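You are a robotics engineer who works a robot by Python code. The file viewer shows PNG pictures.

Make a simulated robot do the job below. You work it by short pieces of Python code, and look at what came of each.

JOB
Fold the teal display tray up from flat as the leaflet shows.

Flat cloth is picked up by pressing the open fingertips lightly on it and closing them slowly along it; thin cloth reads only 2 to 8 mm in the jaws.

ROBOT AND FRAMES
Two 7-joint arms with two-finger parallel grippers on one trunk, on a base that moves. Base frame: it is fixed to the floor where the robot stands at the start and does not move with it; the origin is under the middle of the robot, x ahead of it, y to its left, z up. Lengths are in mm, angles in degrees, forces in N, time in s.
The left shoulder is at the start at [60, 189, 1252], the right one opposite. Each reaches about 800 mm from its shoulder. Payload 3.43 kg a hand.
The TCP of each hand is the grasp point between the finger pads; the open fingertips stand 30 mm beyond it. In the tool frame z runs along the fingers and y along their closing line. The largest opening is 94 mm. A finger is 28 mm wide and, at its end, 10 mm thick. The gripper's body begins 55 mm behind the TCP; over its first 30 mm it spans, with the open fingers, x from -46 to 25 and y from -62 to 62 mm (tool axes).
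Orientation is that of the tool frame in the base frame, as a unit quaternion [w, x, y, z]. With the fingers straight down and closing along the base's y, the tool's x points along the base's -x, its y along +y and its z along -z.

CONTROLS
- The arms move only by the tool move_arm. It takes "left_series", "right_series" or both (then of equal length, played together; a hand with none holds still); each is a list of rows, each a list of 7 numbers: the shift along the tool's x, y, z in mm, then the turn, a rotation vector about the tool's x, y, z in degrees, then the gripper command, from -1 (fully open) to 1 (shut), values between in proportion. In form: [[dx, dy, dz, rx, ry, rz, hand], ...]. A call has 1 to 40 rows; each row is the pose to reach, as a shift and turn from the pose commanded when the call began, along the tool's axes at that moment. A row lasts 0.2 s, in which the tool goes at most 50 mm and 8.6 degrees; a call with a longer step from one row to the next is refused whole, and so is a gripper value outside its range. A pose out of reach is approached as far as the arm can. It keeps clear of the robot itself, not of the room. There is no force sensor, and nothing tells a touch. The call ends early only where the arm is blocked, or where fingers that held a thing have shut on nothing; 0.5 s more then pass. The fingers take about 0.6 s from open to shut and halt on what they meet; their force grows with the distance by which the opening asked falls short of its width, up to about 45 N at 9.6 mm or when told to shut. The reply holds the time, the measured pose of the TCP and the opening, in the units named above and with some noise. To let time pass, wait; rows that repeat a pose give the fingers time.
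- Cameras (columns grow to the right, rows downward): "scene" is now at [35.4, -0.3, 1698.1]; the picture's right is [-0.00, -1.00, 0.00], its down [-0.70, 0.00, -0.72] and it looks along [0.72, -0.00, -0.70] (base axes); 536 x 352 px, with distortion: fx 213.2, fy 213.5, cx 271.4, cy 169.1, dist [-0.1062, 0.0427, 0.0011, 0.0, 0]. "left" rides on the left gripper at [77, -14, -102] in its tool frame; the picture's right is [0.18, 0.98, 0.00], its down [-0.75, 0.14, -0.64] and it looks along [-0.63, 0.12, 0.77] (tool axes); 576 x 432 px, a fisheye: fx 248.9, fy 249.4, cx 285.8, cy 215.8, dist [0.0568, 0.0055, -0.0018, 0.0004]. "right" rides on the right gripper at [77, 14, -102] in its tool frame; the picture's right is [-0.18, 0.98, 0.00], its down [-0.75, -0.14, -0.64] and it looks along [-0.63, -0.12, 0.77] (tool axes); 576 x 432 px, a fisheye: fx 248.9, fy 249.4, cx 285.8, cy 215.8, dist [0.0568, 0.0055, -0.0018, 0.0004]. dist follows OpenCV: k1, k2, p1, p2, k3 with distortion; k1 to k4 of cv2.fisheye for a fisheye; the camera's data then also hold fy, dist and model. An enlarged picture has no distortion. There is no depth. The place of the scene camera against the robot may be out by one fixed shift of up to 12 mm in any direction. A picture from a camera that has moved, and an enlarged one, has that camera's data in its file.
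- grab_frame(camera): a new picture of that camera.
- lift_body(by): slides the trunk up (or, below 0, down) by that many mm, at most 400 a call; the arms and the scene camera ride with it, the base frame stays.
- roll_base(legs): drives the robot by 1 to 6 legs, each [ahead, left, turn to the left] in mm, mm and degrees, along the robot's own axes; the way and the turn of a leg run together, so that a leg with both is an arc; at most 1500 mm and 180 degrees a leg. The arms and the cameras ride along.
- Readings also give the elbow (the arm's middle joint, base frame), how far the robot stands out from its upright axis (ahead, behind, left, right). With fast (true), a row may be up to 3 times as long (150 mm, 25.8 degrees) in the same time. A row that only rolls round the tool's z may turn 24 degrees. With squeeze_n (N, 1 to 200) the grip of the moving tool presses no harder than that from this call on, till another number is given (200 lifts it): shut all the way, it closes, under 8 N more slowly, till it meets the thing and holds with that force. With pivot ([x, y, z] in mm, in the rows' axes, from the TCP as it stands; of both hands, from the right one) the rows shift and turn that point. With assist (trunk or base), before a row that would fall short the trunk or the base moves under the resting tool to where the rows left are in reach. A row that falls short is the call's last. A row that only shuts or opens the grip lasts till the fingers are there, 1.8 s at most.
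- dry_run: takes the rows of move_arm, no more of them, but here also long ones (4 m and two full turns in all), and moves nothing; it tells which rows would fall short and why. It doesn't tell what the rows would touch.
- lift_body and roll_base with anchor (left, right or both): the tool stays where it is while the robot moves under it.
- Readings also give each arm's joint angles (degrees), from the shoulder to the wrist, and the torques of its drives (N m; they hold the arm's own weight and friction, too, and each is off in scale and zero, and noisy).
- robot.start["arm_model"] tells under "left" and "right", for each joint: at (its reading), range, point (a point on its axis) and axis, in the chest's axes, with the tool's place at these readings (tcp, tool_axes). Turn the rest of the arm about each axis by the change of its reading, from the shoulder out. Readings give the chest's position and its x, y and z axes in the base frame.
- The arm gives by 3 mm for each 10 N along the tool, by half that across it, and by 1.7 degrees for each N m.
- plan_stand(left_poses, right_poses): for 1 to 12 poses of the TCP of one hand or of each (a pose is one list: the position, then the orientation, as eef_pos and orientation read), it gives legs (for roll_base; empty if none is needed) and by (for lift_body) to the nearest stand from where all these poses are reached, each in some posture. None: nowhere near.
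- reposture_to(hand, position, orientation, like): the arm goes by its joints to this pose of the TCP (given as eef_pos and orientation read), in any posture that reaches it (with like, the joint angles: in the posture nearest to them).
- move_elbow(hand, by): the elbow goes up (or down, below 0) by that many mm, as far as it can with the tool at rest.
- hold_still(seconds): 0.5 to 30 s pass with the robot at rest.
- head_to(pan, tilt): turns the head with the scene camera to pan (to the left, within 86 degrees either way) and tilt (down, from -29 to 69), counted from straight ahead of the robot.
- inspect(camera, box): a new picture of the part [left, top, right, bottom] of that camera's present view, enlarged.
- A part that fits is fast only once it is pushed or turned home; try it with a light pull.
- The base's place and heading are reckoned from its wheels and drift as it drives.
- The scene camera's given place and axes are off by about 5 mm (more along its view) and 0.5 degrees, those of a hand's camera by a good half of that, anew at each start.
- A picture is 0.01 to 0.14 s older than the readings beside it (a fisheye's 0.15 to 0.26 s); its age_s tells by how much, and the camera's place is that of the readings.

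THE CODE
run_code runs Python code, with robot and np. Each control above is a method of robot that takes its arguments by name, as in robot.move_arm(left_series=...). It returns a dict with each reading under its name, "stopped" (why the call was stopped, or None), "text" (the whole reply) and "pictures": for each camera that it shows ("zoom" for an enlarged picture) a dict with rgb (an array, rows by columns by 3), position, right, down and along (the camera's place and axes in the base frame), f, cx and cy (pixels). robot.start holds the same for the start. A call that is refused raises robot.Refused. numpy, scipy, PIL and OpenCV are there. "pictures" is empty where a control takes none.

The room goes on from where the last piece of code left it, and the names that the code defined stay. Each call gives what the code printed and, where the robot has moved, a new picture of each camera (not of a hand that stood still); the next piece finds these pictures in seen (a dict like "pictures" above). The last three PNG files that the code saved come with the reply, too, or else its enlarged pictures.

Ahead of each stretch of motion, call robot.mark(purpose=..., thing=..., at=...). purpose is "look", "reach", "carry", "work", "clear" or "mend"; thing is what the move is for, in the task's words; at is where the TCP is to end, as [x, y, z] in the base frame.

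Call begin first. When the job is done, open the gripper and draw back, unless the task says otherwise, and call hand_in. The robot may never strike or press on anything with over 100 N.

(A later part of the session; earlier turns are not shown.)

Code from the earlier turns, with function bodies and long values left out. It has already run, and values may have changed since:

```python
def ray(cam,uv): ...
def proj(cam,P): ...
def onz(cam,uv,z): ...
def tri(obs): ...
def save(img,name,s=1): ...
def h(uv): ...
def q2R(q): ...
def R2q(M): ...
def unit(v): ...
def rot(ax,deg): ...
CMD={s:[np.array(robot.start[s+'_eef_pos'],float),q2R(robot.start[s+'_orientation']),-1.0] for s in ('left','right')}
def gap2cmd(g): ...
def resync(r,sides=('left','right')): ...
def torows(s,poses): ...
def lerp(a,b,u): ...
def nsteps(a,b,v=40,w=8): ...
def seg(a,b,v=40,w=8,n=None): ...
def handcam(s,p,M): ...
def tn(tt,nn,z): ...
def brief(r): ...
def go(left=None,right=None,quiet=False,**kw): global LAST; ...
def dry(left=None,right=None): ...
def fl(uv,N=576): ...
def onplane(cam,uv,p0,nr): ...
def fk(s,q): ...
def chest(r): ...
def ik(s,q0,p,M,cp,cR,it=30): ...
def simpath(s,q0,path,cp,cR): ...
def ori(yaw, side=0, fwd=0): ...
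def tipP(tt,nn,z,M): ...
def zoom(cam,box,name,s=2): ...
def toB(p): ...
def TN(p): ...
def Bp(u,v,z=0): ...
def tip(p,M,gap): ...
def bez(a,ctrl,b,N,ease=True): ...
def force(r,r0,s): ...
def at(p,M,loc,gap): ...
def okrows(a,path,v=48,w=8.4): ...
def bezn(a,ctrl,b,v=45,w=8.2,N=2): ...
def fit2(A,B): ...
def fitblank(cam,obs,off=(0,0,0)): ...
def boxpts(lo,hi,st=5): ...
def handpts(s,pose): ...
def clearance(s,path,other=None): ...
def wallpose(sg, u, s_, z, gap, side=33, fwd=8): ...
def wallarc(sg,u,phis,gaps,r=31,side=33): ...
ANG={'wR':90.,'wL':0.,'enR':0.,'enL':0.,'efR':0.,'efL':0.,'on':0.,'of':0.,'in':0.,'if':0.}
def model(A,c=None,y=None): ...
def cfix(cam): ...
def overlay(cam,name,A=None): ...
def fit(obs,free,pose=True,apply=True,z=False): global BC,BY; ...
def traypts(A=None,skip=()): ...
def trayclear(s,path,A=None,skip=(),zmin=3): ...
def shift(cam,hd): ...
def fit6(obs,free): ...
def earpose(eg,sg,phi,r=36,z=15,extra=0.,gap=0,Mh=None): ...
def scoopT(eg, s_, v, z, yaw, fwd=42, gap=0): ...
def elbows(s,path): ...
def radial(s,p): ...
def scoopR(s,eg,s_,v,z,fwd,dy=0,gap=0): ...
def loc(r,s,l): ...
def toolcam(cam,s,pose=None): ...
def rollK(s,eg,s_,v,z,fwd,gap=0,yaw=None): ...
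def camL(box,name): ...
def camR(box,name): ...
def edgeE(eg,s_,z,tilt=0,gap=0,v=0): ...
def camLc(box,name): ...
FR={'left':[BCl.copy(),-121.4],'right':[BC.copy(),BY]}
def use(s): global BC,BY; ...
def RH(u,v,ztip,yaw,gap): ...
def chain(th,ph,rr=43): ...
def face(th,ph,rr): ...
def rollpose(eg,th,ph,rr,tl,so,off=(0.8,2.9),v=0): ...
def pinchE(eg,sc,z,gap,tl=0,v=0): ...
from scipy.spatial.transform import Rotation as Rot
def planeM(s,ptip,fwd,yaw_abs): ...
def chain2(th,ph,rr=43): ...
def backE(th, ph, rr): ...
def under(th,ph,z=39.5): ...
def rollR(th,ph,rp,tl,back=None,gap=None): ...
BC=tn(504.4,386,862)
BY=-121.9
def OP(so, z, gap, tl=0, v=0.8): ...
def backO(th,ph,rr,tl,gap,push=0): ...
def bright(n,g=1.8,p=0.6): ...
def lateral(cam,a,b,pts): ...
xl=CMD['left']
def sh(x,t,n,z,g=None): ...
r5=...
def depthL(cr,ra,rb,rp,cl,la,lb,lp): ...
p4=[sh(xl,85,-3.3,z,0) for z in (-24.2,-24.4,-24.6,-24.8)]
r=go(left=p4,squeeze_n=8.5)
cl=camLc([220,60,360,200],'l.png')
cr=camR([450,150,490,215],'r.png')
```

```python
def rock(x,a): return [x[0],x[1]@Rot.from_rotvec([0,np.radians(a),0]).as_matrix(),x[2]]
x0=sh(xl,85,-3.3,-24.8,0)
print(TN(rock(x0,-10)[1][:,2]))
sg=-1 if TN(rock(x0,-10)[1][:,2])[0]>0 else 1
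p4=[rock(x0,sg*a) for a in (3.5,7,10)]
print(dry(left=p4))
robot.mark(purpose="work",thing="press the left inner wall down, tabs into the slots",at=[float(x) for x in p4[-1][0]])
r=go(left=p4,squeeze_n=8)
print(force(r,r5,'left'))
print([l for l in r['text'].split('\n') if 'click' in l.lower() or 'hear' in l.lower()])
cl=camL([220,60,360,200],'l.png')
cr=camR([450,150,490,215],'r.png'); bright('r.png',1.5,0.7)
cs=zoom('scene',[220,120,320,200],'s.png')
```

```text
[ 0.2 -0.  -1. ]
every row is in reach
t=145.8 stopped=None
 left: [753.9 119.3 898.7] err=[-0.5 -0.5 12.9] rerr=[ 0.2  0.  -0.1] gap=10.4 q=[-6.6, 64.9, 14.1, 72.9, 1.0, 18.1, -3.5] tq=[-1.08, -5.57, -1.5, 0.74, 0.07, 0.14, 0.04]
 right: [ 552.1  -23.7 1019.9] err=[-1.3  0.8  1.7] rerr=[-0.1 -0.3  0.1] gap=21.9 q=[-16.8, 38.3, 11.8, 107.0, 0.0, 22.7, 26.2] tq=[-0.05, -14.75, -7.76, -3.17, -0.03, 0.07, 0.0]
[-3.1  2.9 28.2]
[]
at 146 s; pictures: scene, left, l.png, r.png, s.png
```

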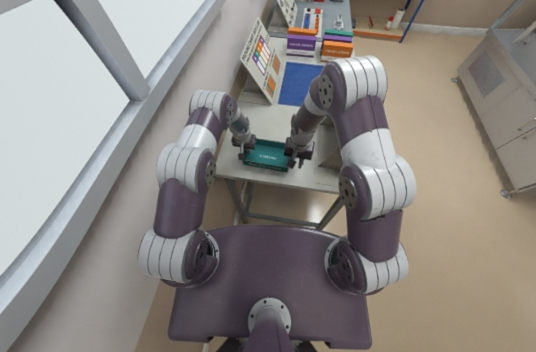

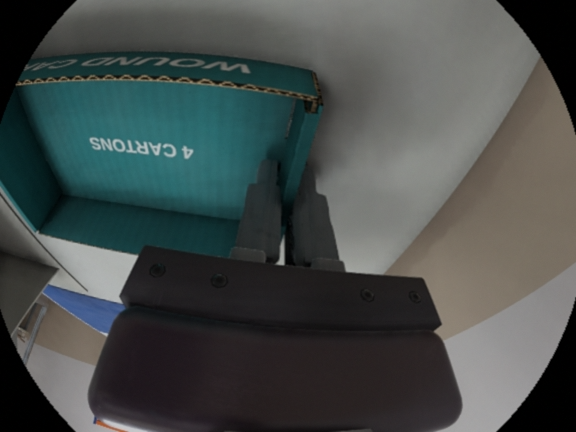

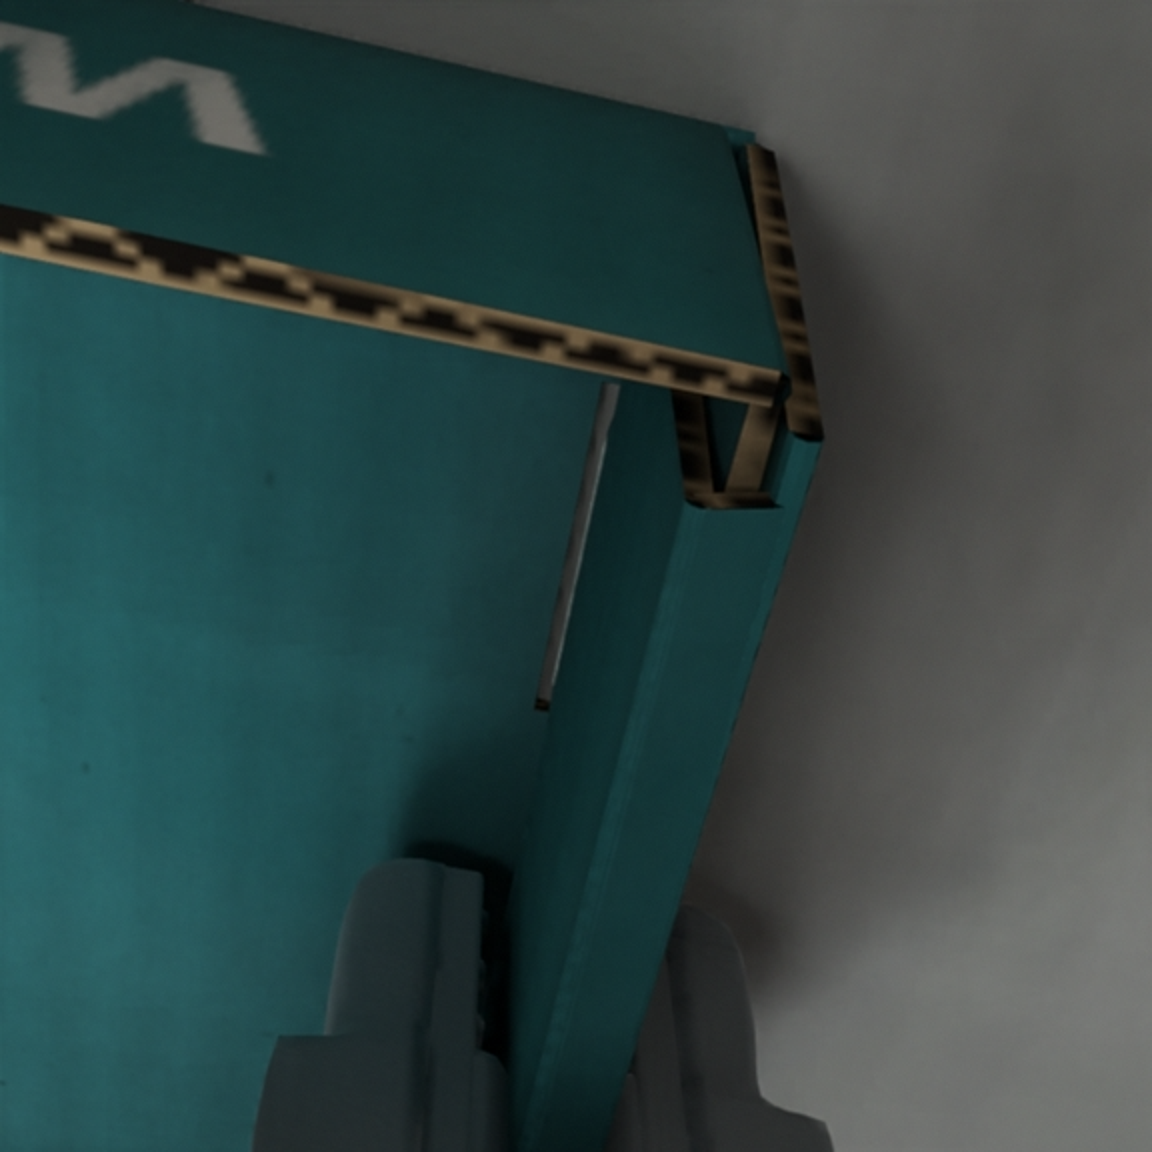

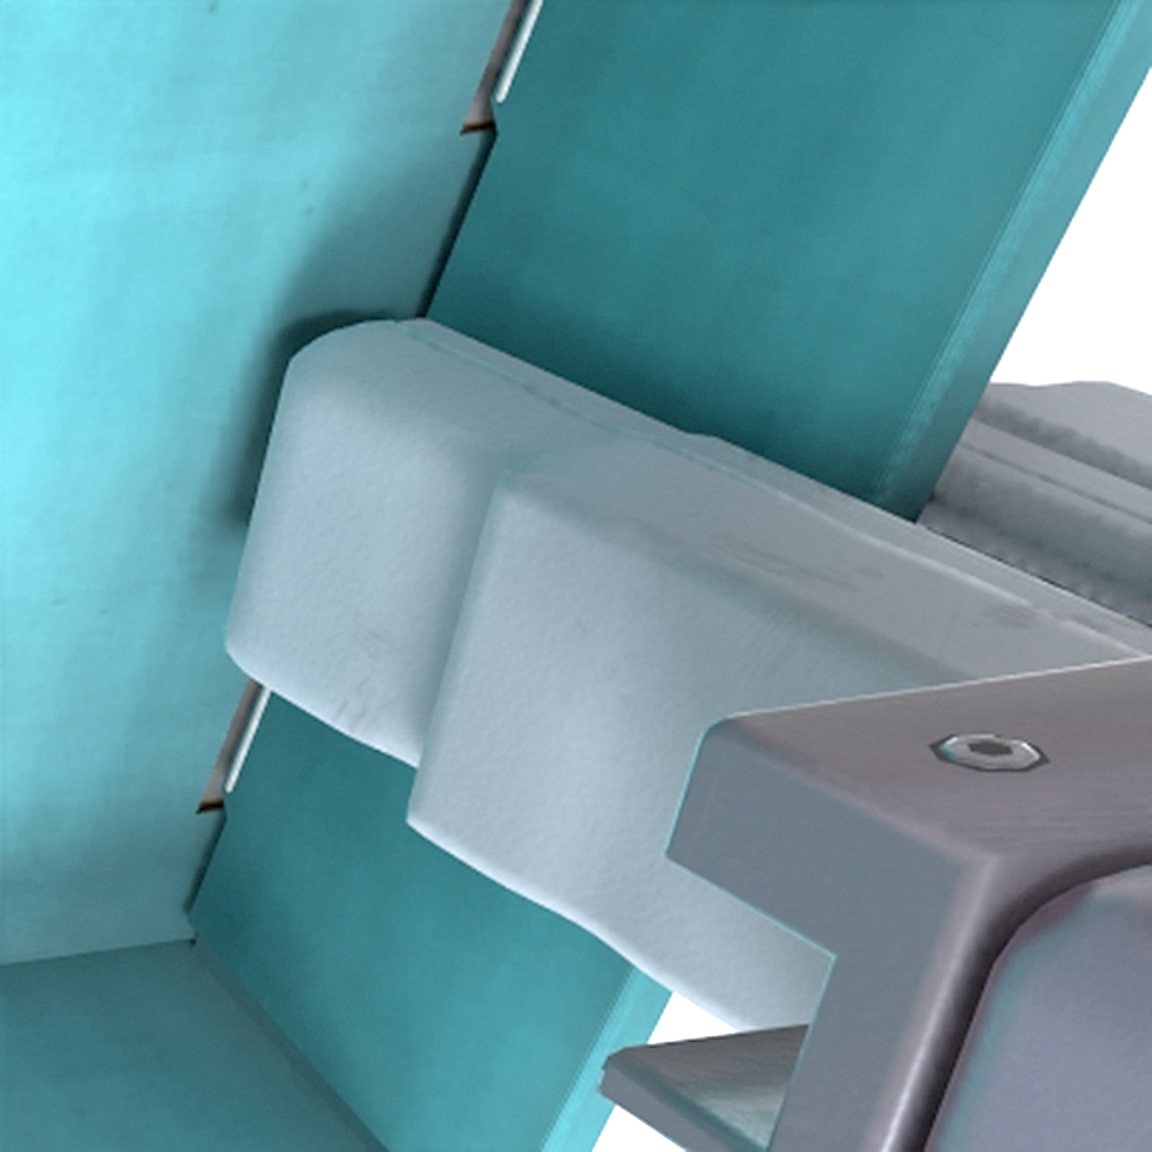

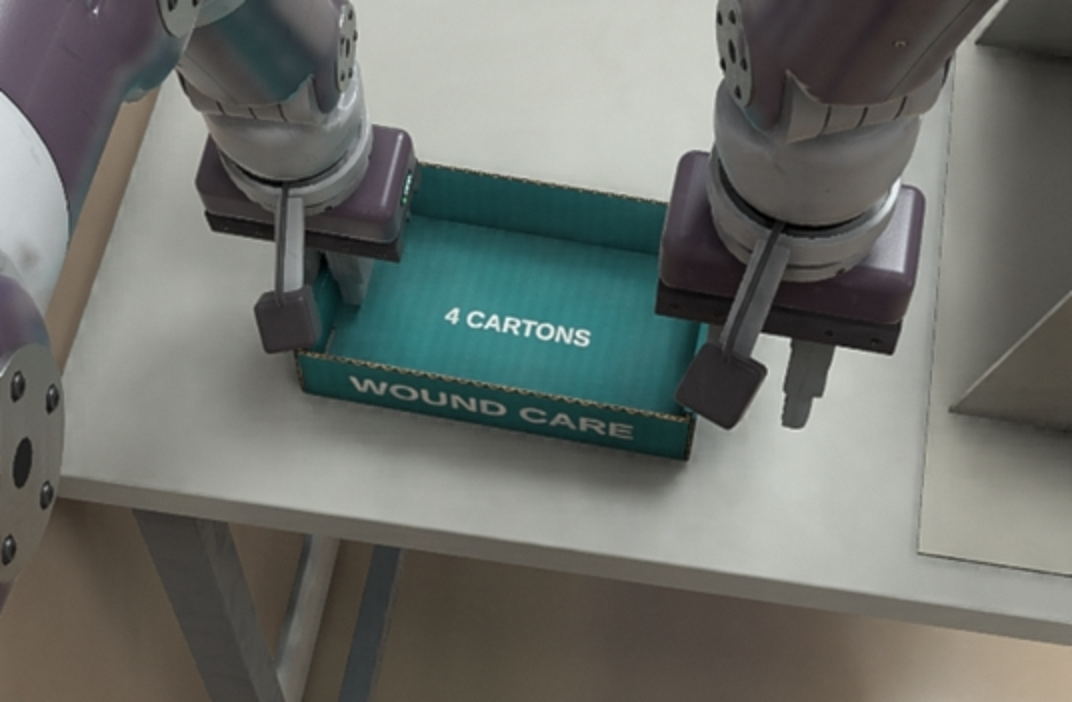

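```python
use('right')
ANG.update(of=89,on=90,wR=88,wL=87,efR=90,efL=90,enR=90,enL=90); ANG['if']=179; ANG['in']=180
cr=camR([300,110,520,280],'r.png'); overlay(cr,'ro.png')
```

```text
at 146 s; pictures: r.png, ro.png
```

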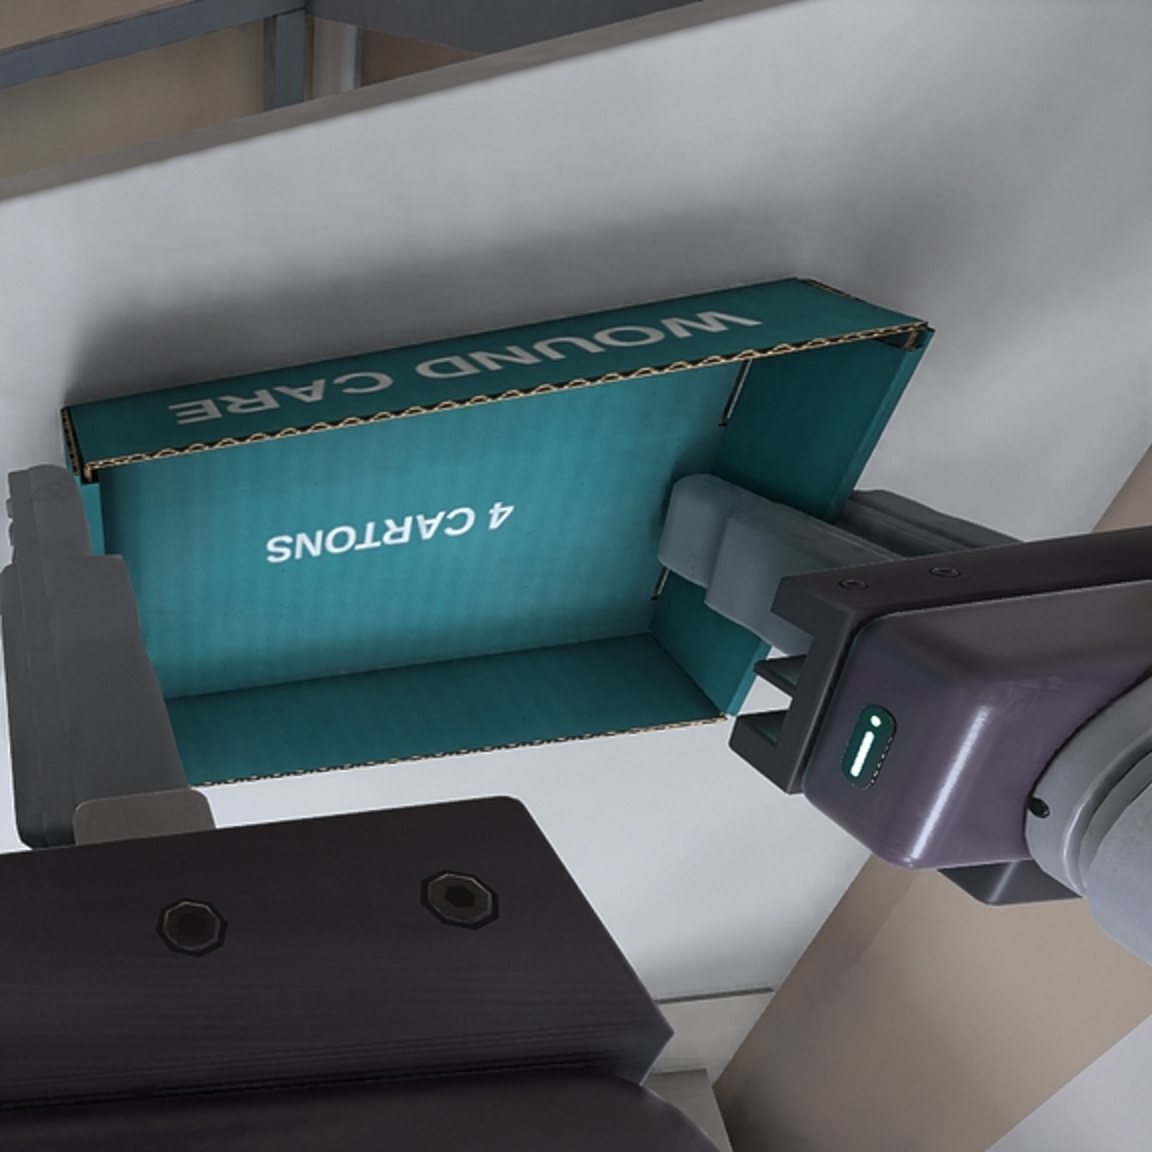

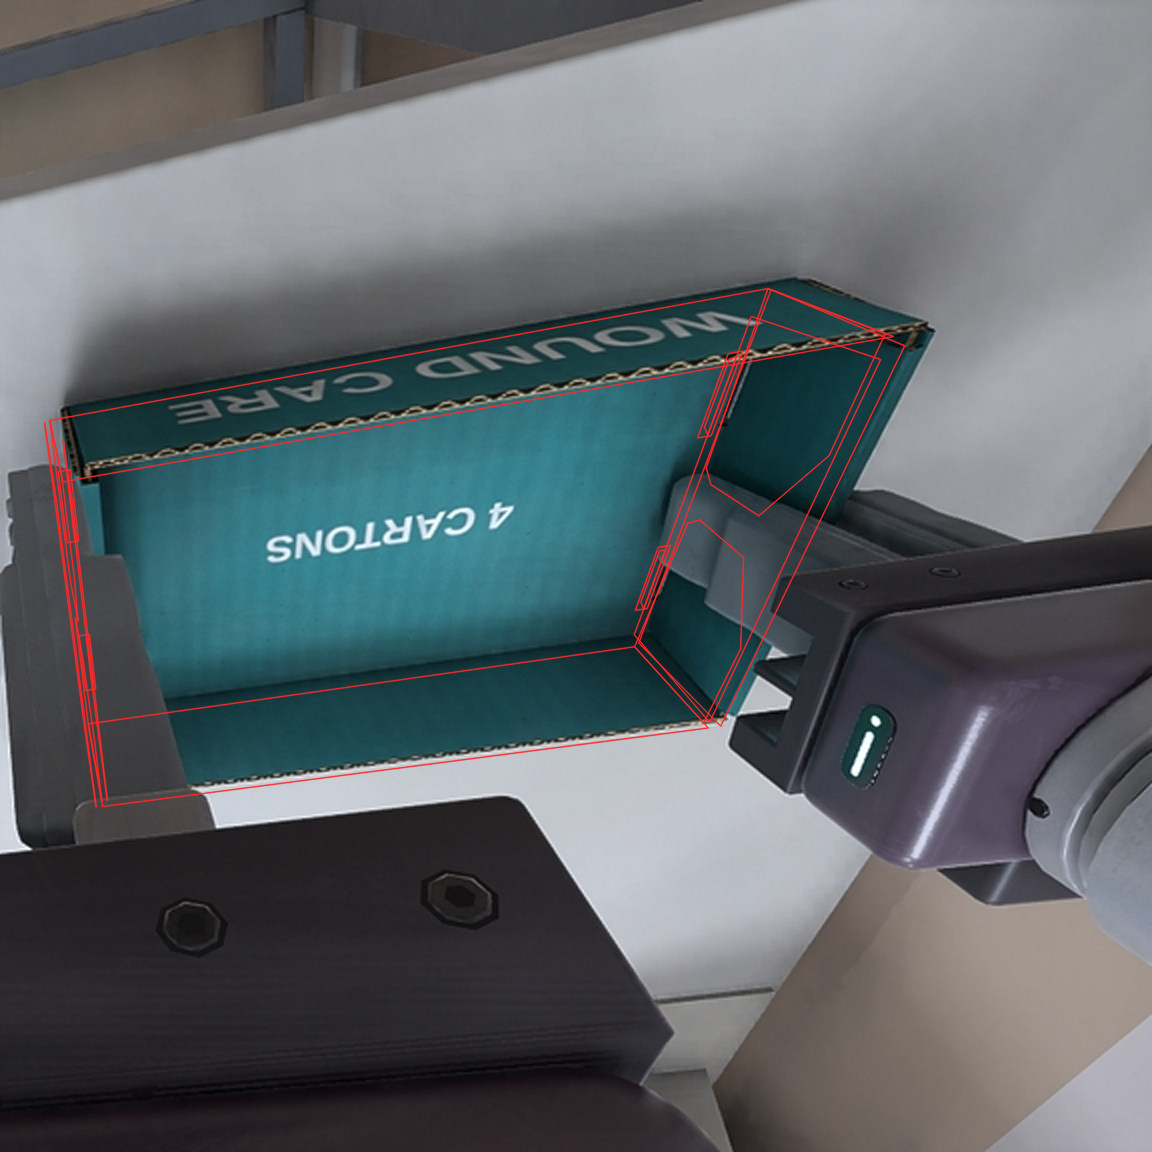

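```python
obs=[(cr,{'fRo0':(64,410),'fRw':(86,468),'nRo0':(805,280),'nRw':(925,325),'nRo1':(933,330),'nLw':(724,717),'nLs4':(651,599),'nRs3':(719,426)})]
fit(obs,['wR','wL'],pose=True,apply=True); FR['right']=[BC.copy(),BY]
print('left tcp in tray',toB(r['left_eef_pos']),'right',toB(CMD['right'][0]))
def RB(u,v,z,gap,tl=0):
    x=edgeE(1,u-100.4-gap/2,z,tl,gap,v); return x
K=[(108,-84,126,30,0),(84,-58,118,48,0),(58,-30,100,66,-0.5),(38,-8,75,80,-1.2),(33,0,47,80,-1.5),(33,0,20,80,-1.5),(33,0,4,80,-1.5),(33,0,-3,80,-1.5),(33,0,-8,80,-1.5)]
pr=[RB(*k) for k in K]
pl=[rock(sh(xl,85,-3.3,z,0),sg*a) for z,a in [(-22,10),(-19,9),(-17,7),(-16,5),(-16,3),(-16,1),(-16,0),(-16,0),(-16,0)]]
print(okrows(CMD['right'],pr)); print(dry(left=pl,right=pr)); print(clearance('right',pr,pl)[:,0]); trayclear('right',pr)
```

```text
centre [588.3 380.7 862. ] yaw -122.11 {'wR': np.float64(89.1), 'wL': np.float64(88.3)} res [0.8 0.4 1.9 0.1 0.9 1.2 1.4 0.5]
left tcp in tray [-99.7   1.2  36.7] right [128.6 -92.1 156.2]
True
every row is in reach
right min clear hand/leaf/table/wall [ 24.8 102.    0.  216.4] [5 0 7 4] q_end [-22.4  79.3   1.7  60.9  -2.   39.   33.7] ikerr 0.2
[119.1  94.   58.6  30.8  24.9  24.8  25.9  25.8  26.1]
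right tray clear [82.7 74.3 56.5 34.  15.1 10.3  9.3  9.1  8.9]
at 146 s; pictures: scene
```

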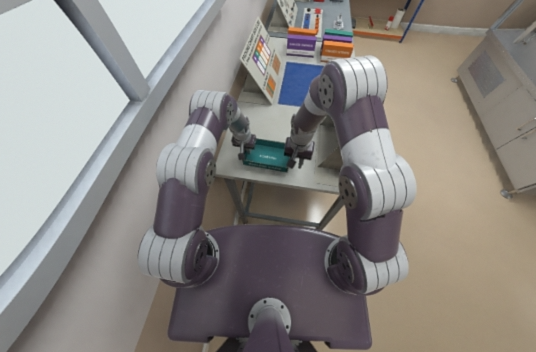

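```python
robot.mark(purpose="mend",thing="hold the tray down by its base",at=[float(x) for x in pr[-1][0]])
r6=r
r=go(left=pl,right=pr)
print(force(r,r5,'left'),force(r,r6,'right'))
cs=zoom('scene',[220,120,320,200],'s.png')
use('left'); cl=camLc([220,60,360,200],'l.png'); use('right')
cr=camR([400,70,560,260],'r.png'); bright('r.png',1.5,0.7)
```

```text
t=147.9 stopped=None
 left: [753.  119.7 899.3] err=[-1.4 -0.1  4.7] rerr=[-0.4 -1.  -0.2] gap=9.5 q=[-6.8, 70.7, 9.4, 65.2, -0.3, 33.9, -2.2] tq=[-1.46, -13.81, -7.13, -1.9, 0.36, 0.52, -0.02]
 right: [681.6   8.3 891.7] err=[-1.1  0.1  6.7] rerr=[ 0.4 -0.8  0.2] gap=80.1 q=[-22.1, 76.4, 3.5, 62.7, -1.3, 37.4, 32.9] tq=[-0.93, -14.28, -6.82, -3.65, 0.09, -0.76, 0.16]
[3.  1.3 4.8] [-3.5 -0.9  5.2]
at 148 s; pictures: scene, right, left, s.png, l.png, r.png
```

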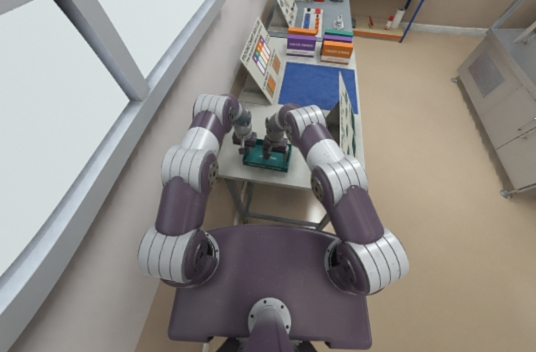

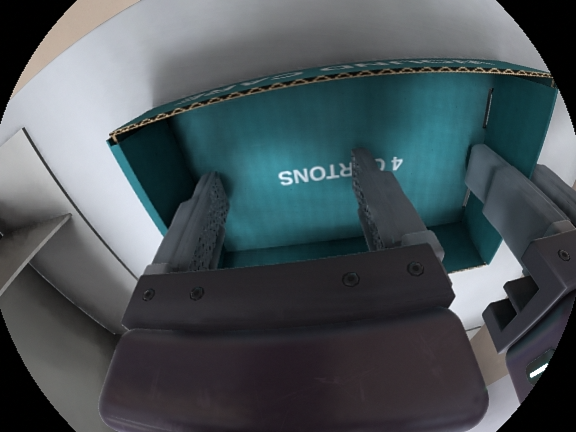

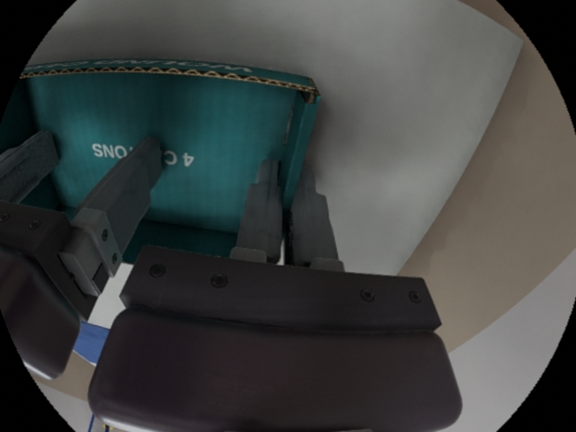

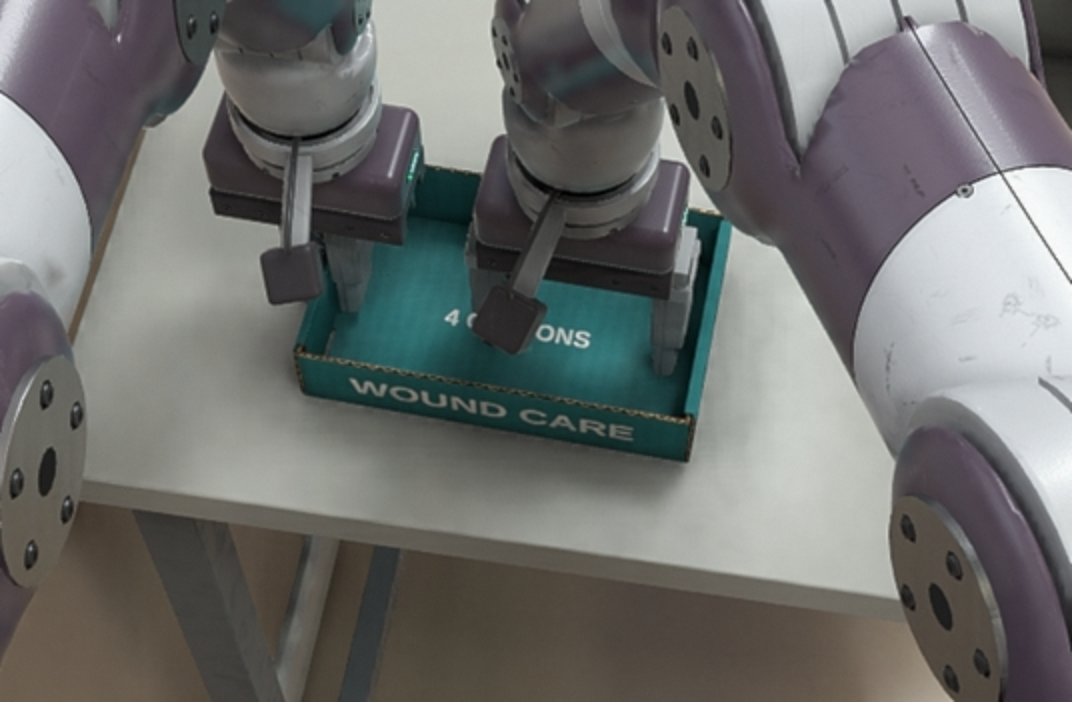

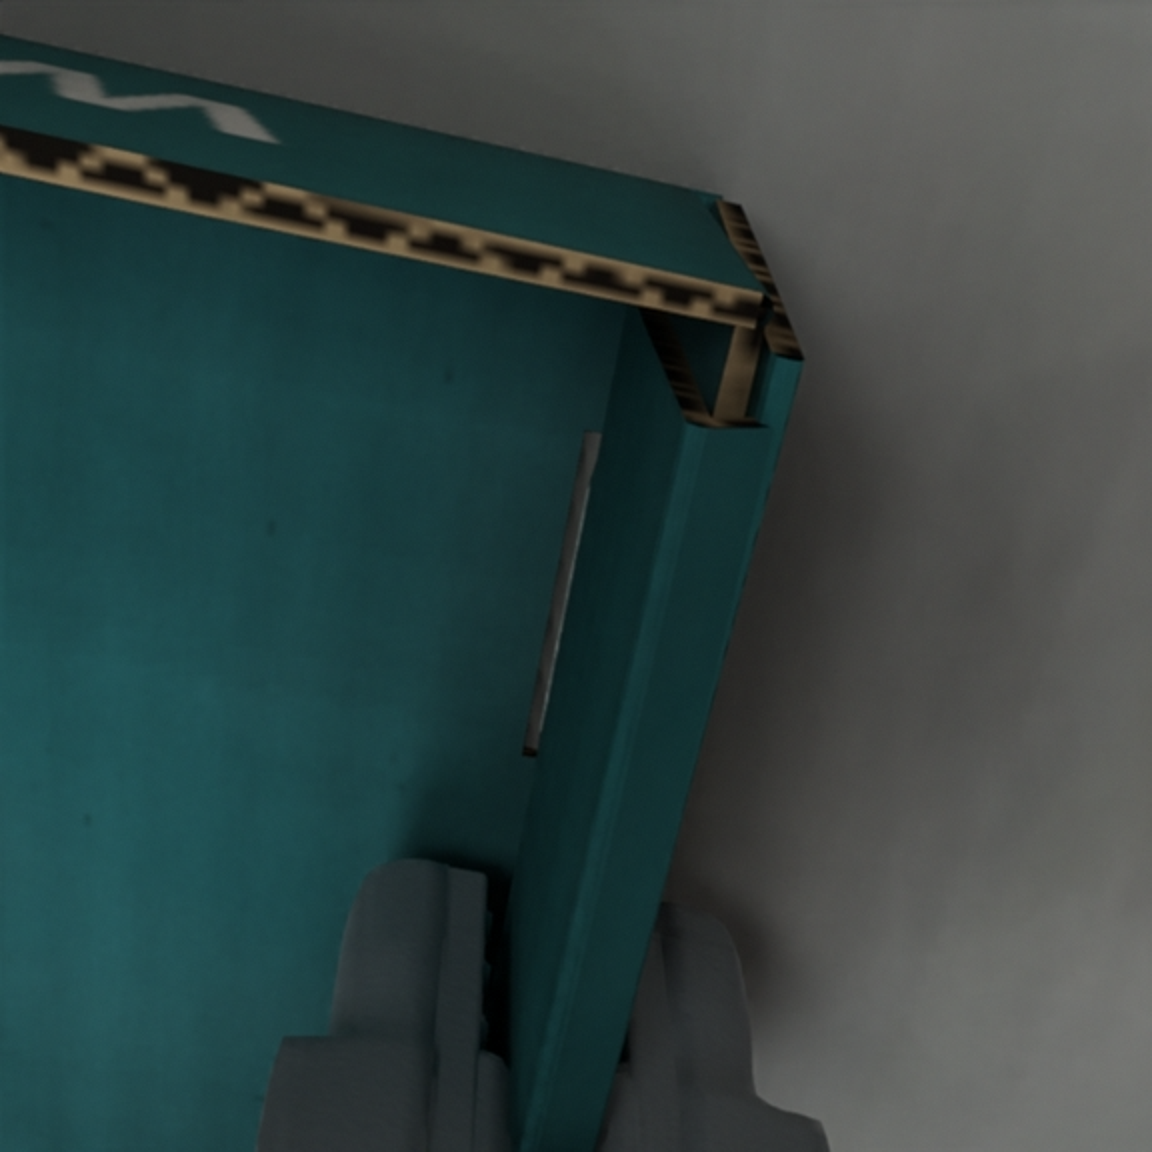

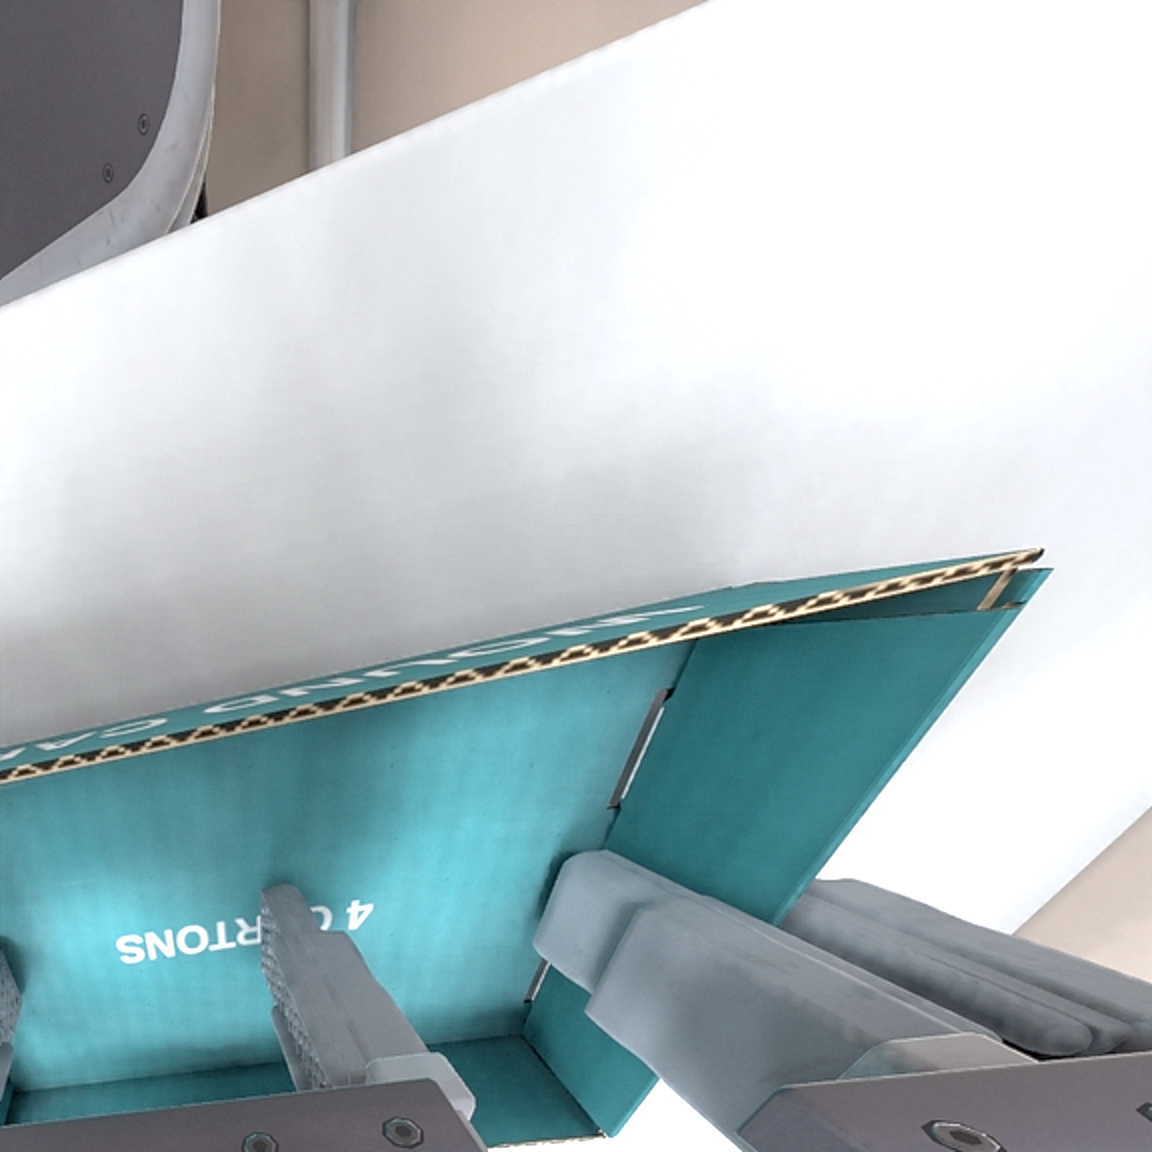

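```python
r7=r
p4=[sh(xl,85,-3.3+4.5,-17,13),sh(xl,85,-3.3+7,-18,16),sh(xl,85,-3.3+7.5,-19.5,16),sh(xl,85,-3.3+7.5,-21.5,16)]
robot.mark(purpose="work",thing="press the left inner wall out against the ears and down",at=[float(x) for x in p4[-1][0]])
r=go(left=p4,squeeze_n=30)
print(force(r,r5,'left'),force(r,r7,'right'))
print([l for l in r['text'].split('\n') if 'click' in l.lower() or 'hear' in l.lower()])
use('left'); cl=camLc([220,60,360,200],'l.png'); use('right')
cr=camR([470,80,505,135],'r.png'); bright('r.png',1.5,0.7)
```

```text
t=149.0 stopped=None
 left: [754.8 124.7 893.7] err=[-3.3 -1.6  4.6] rerr=[ 0.1  0.2 -0. ] gap=16.0 q=[-6.1, 72.0, 9.0, 63.9, 0.0, 35.3, -3.0] tq=[2.49, -15.64, -8.4, -3.12, -0.75, -0.26, -0.03]
 right: [684.2   8.3 893.6] err=[1.5 0.1 8.6] rerr=[ 1.  -1.1  0.3] gap=80.4 q=[-22.1, 76.4, 3.4, 62.6, -0.7, 37.2, 32.3] tq=[0.92, -12.98, -5.19, -2.35, -0.37, -0.08, 0.12]
[-3.6 -4.4  4.8] [2.9 3.3 0.6]
[]
at 149 s; pictures: scene, left, l.png, r.png
```

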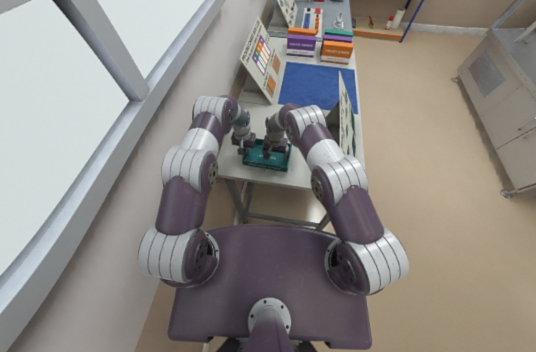

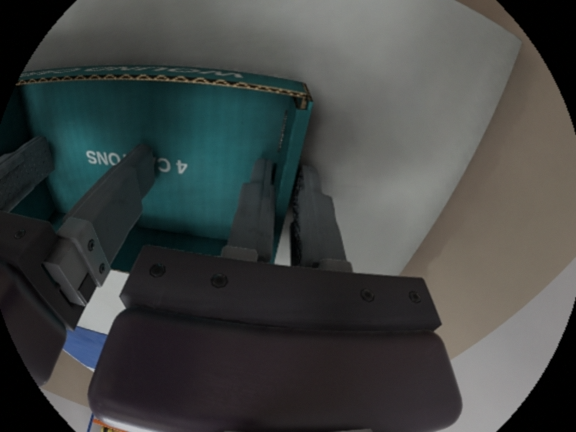

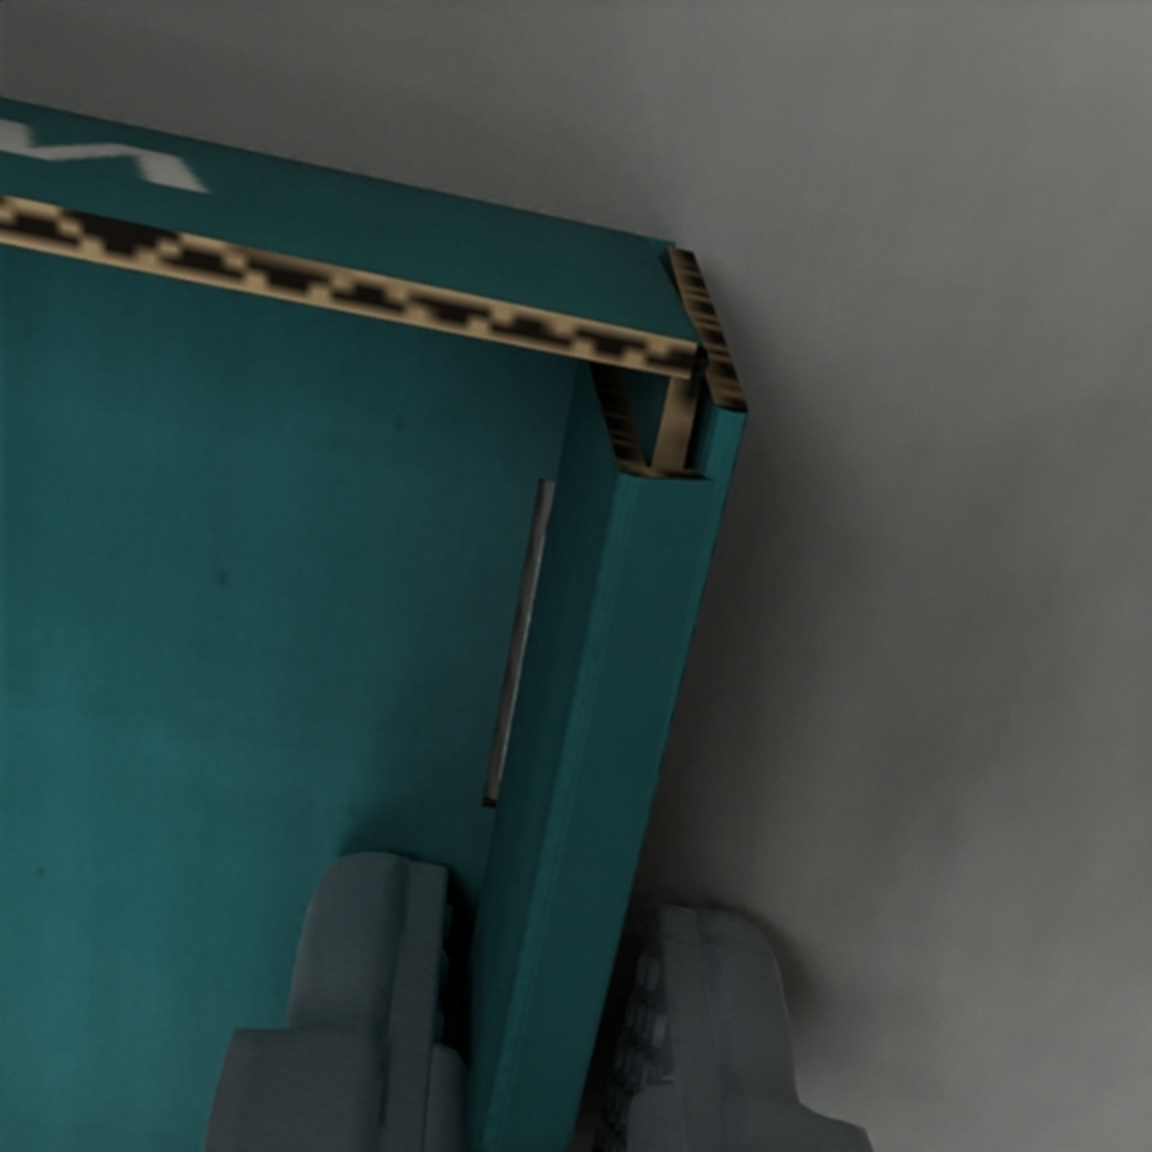

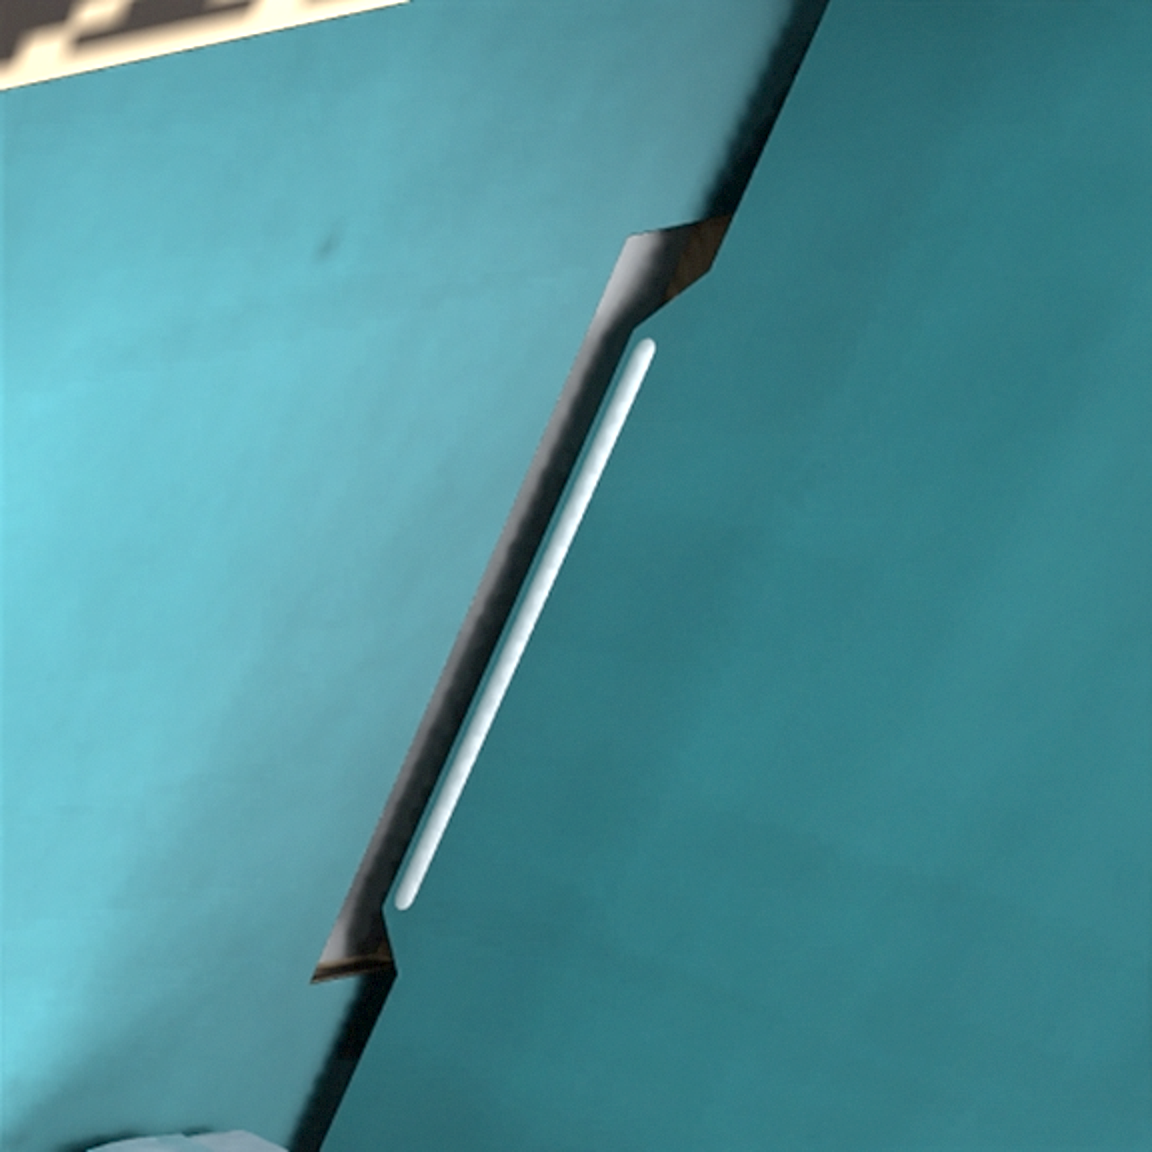

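```python
use('left'); cl2=camLc([272,105,300,150],'l2.png'); bright('l2.png',2.2,0.6); use('right')
print(lateral(cr,(627,237),(309,984),[(634,328),(711,269),(665,296),(733,215),(648,347)]))
cr3=camR([530,65,570,105],'r3.png'); bright('r3.png',1.5,0.7)
use('left'); cl3=camLc([288,78,322,118],'l3.png'); bright('l3.png',2.2,0.6); use('right')
```

```text
[(np.float64(-1.5806371332756584), np.float64(0.8395596428427154)), (np.float64(-3.337158773343333), np.float64(0.8529139160370676)), (np.float64(-2.1684827757313485), np.float64(0.8440352694700977)), (np.float64(-3.2721408137542625), np.float64(0.852448120510445)), (np.float64(-2.3515841516870637), np.float64(0.8453975393065747))]
at 149 s; pictures: l2.png, r3.png, l3.png
```

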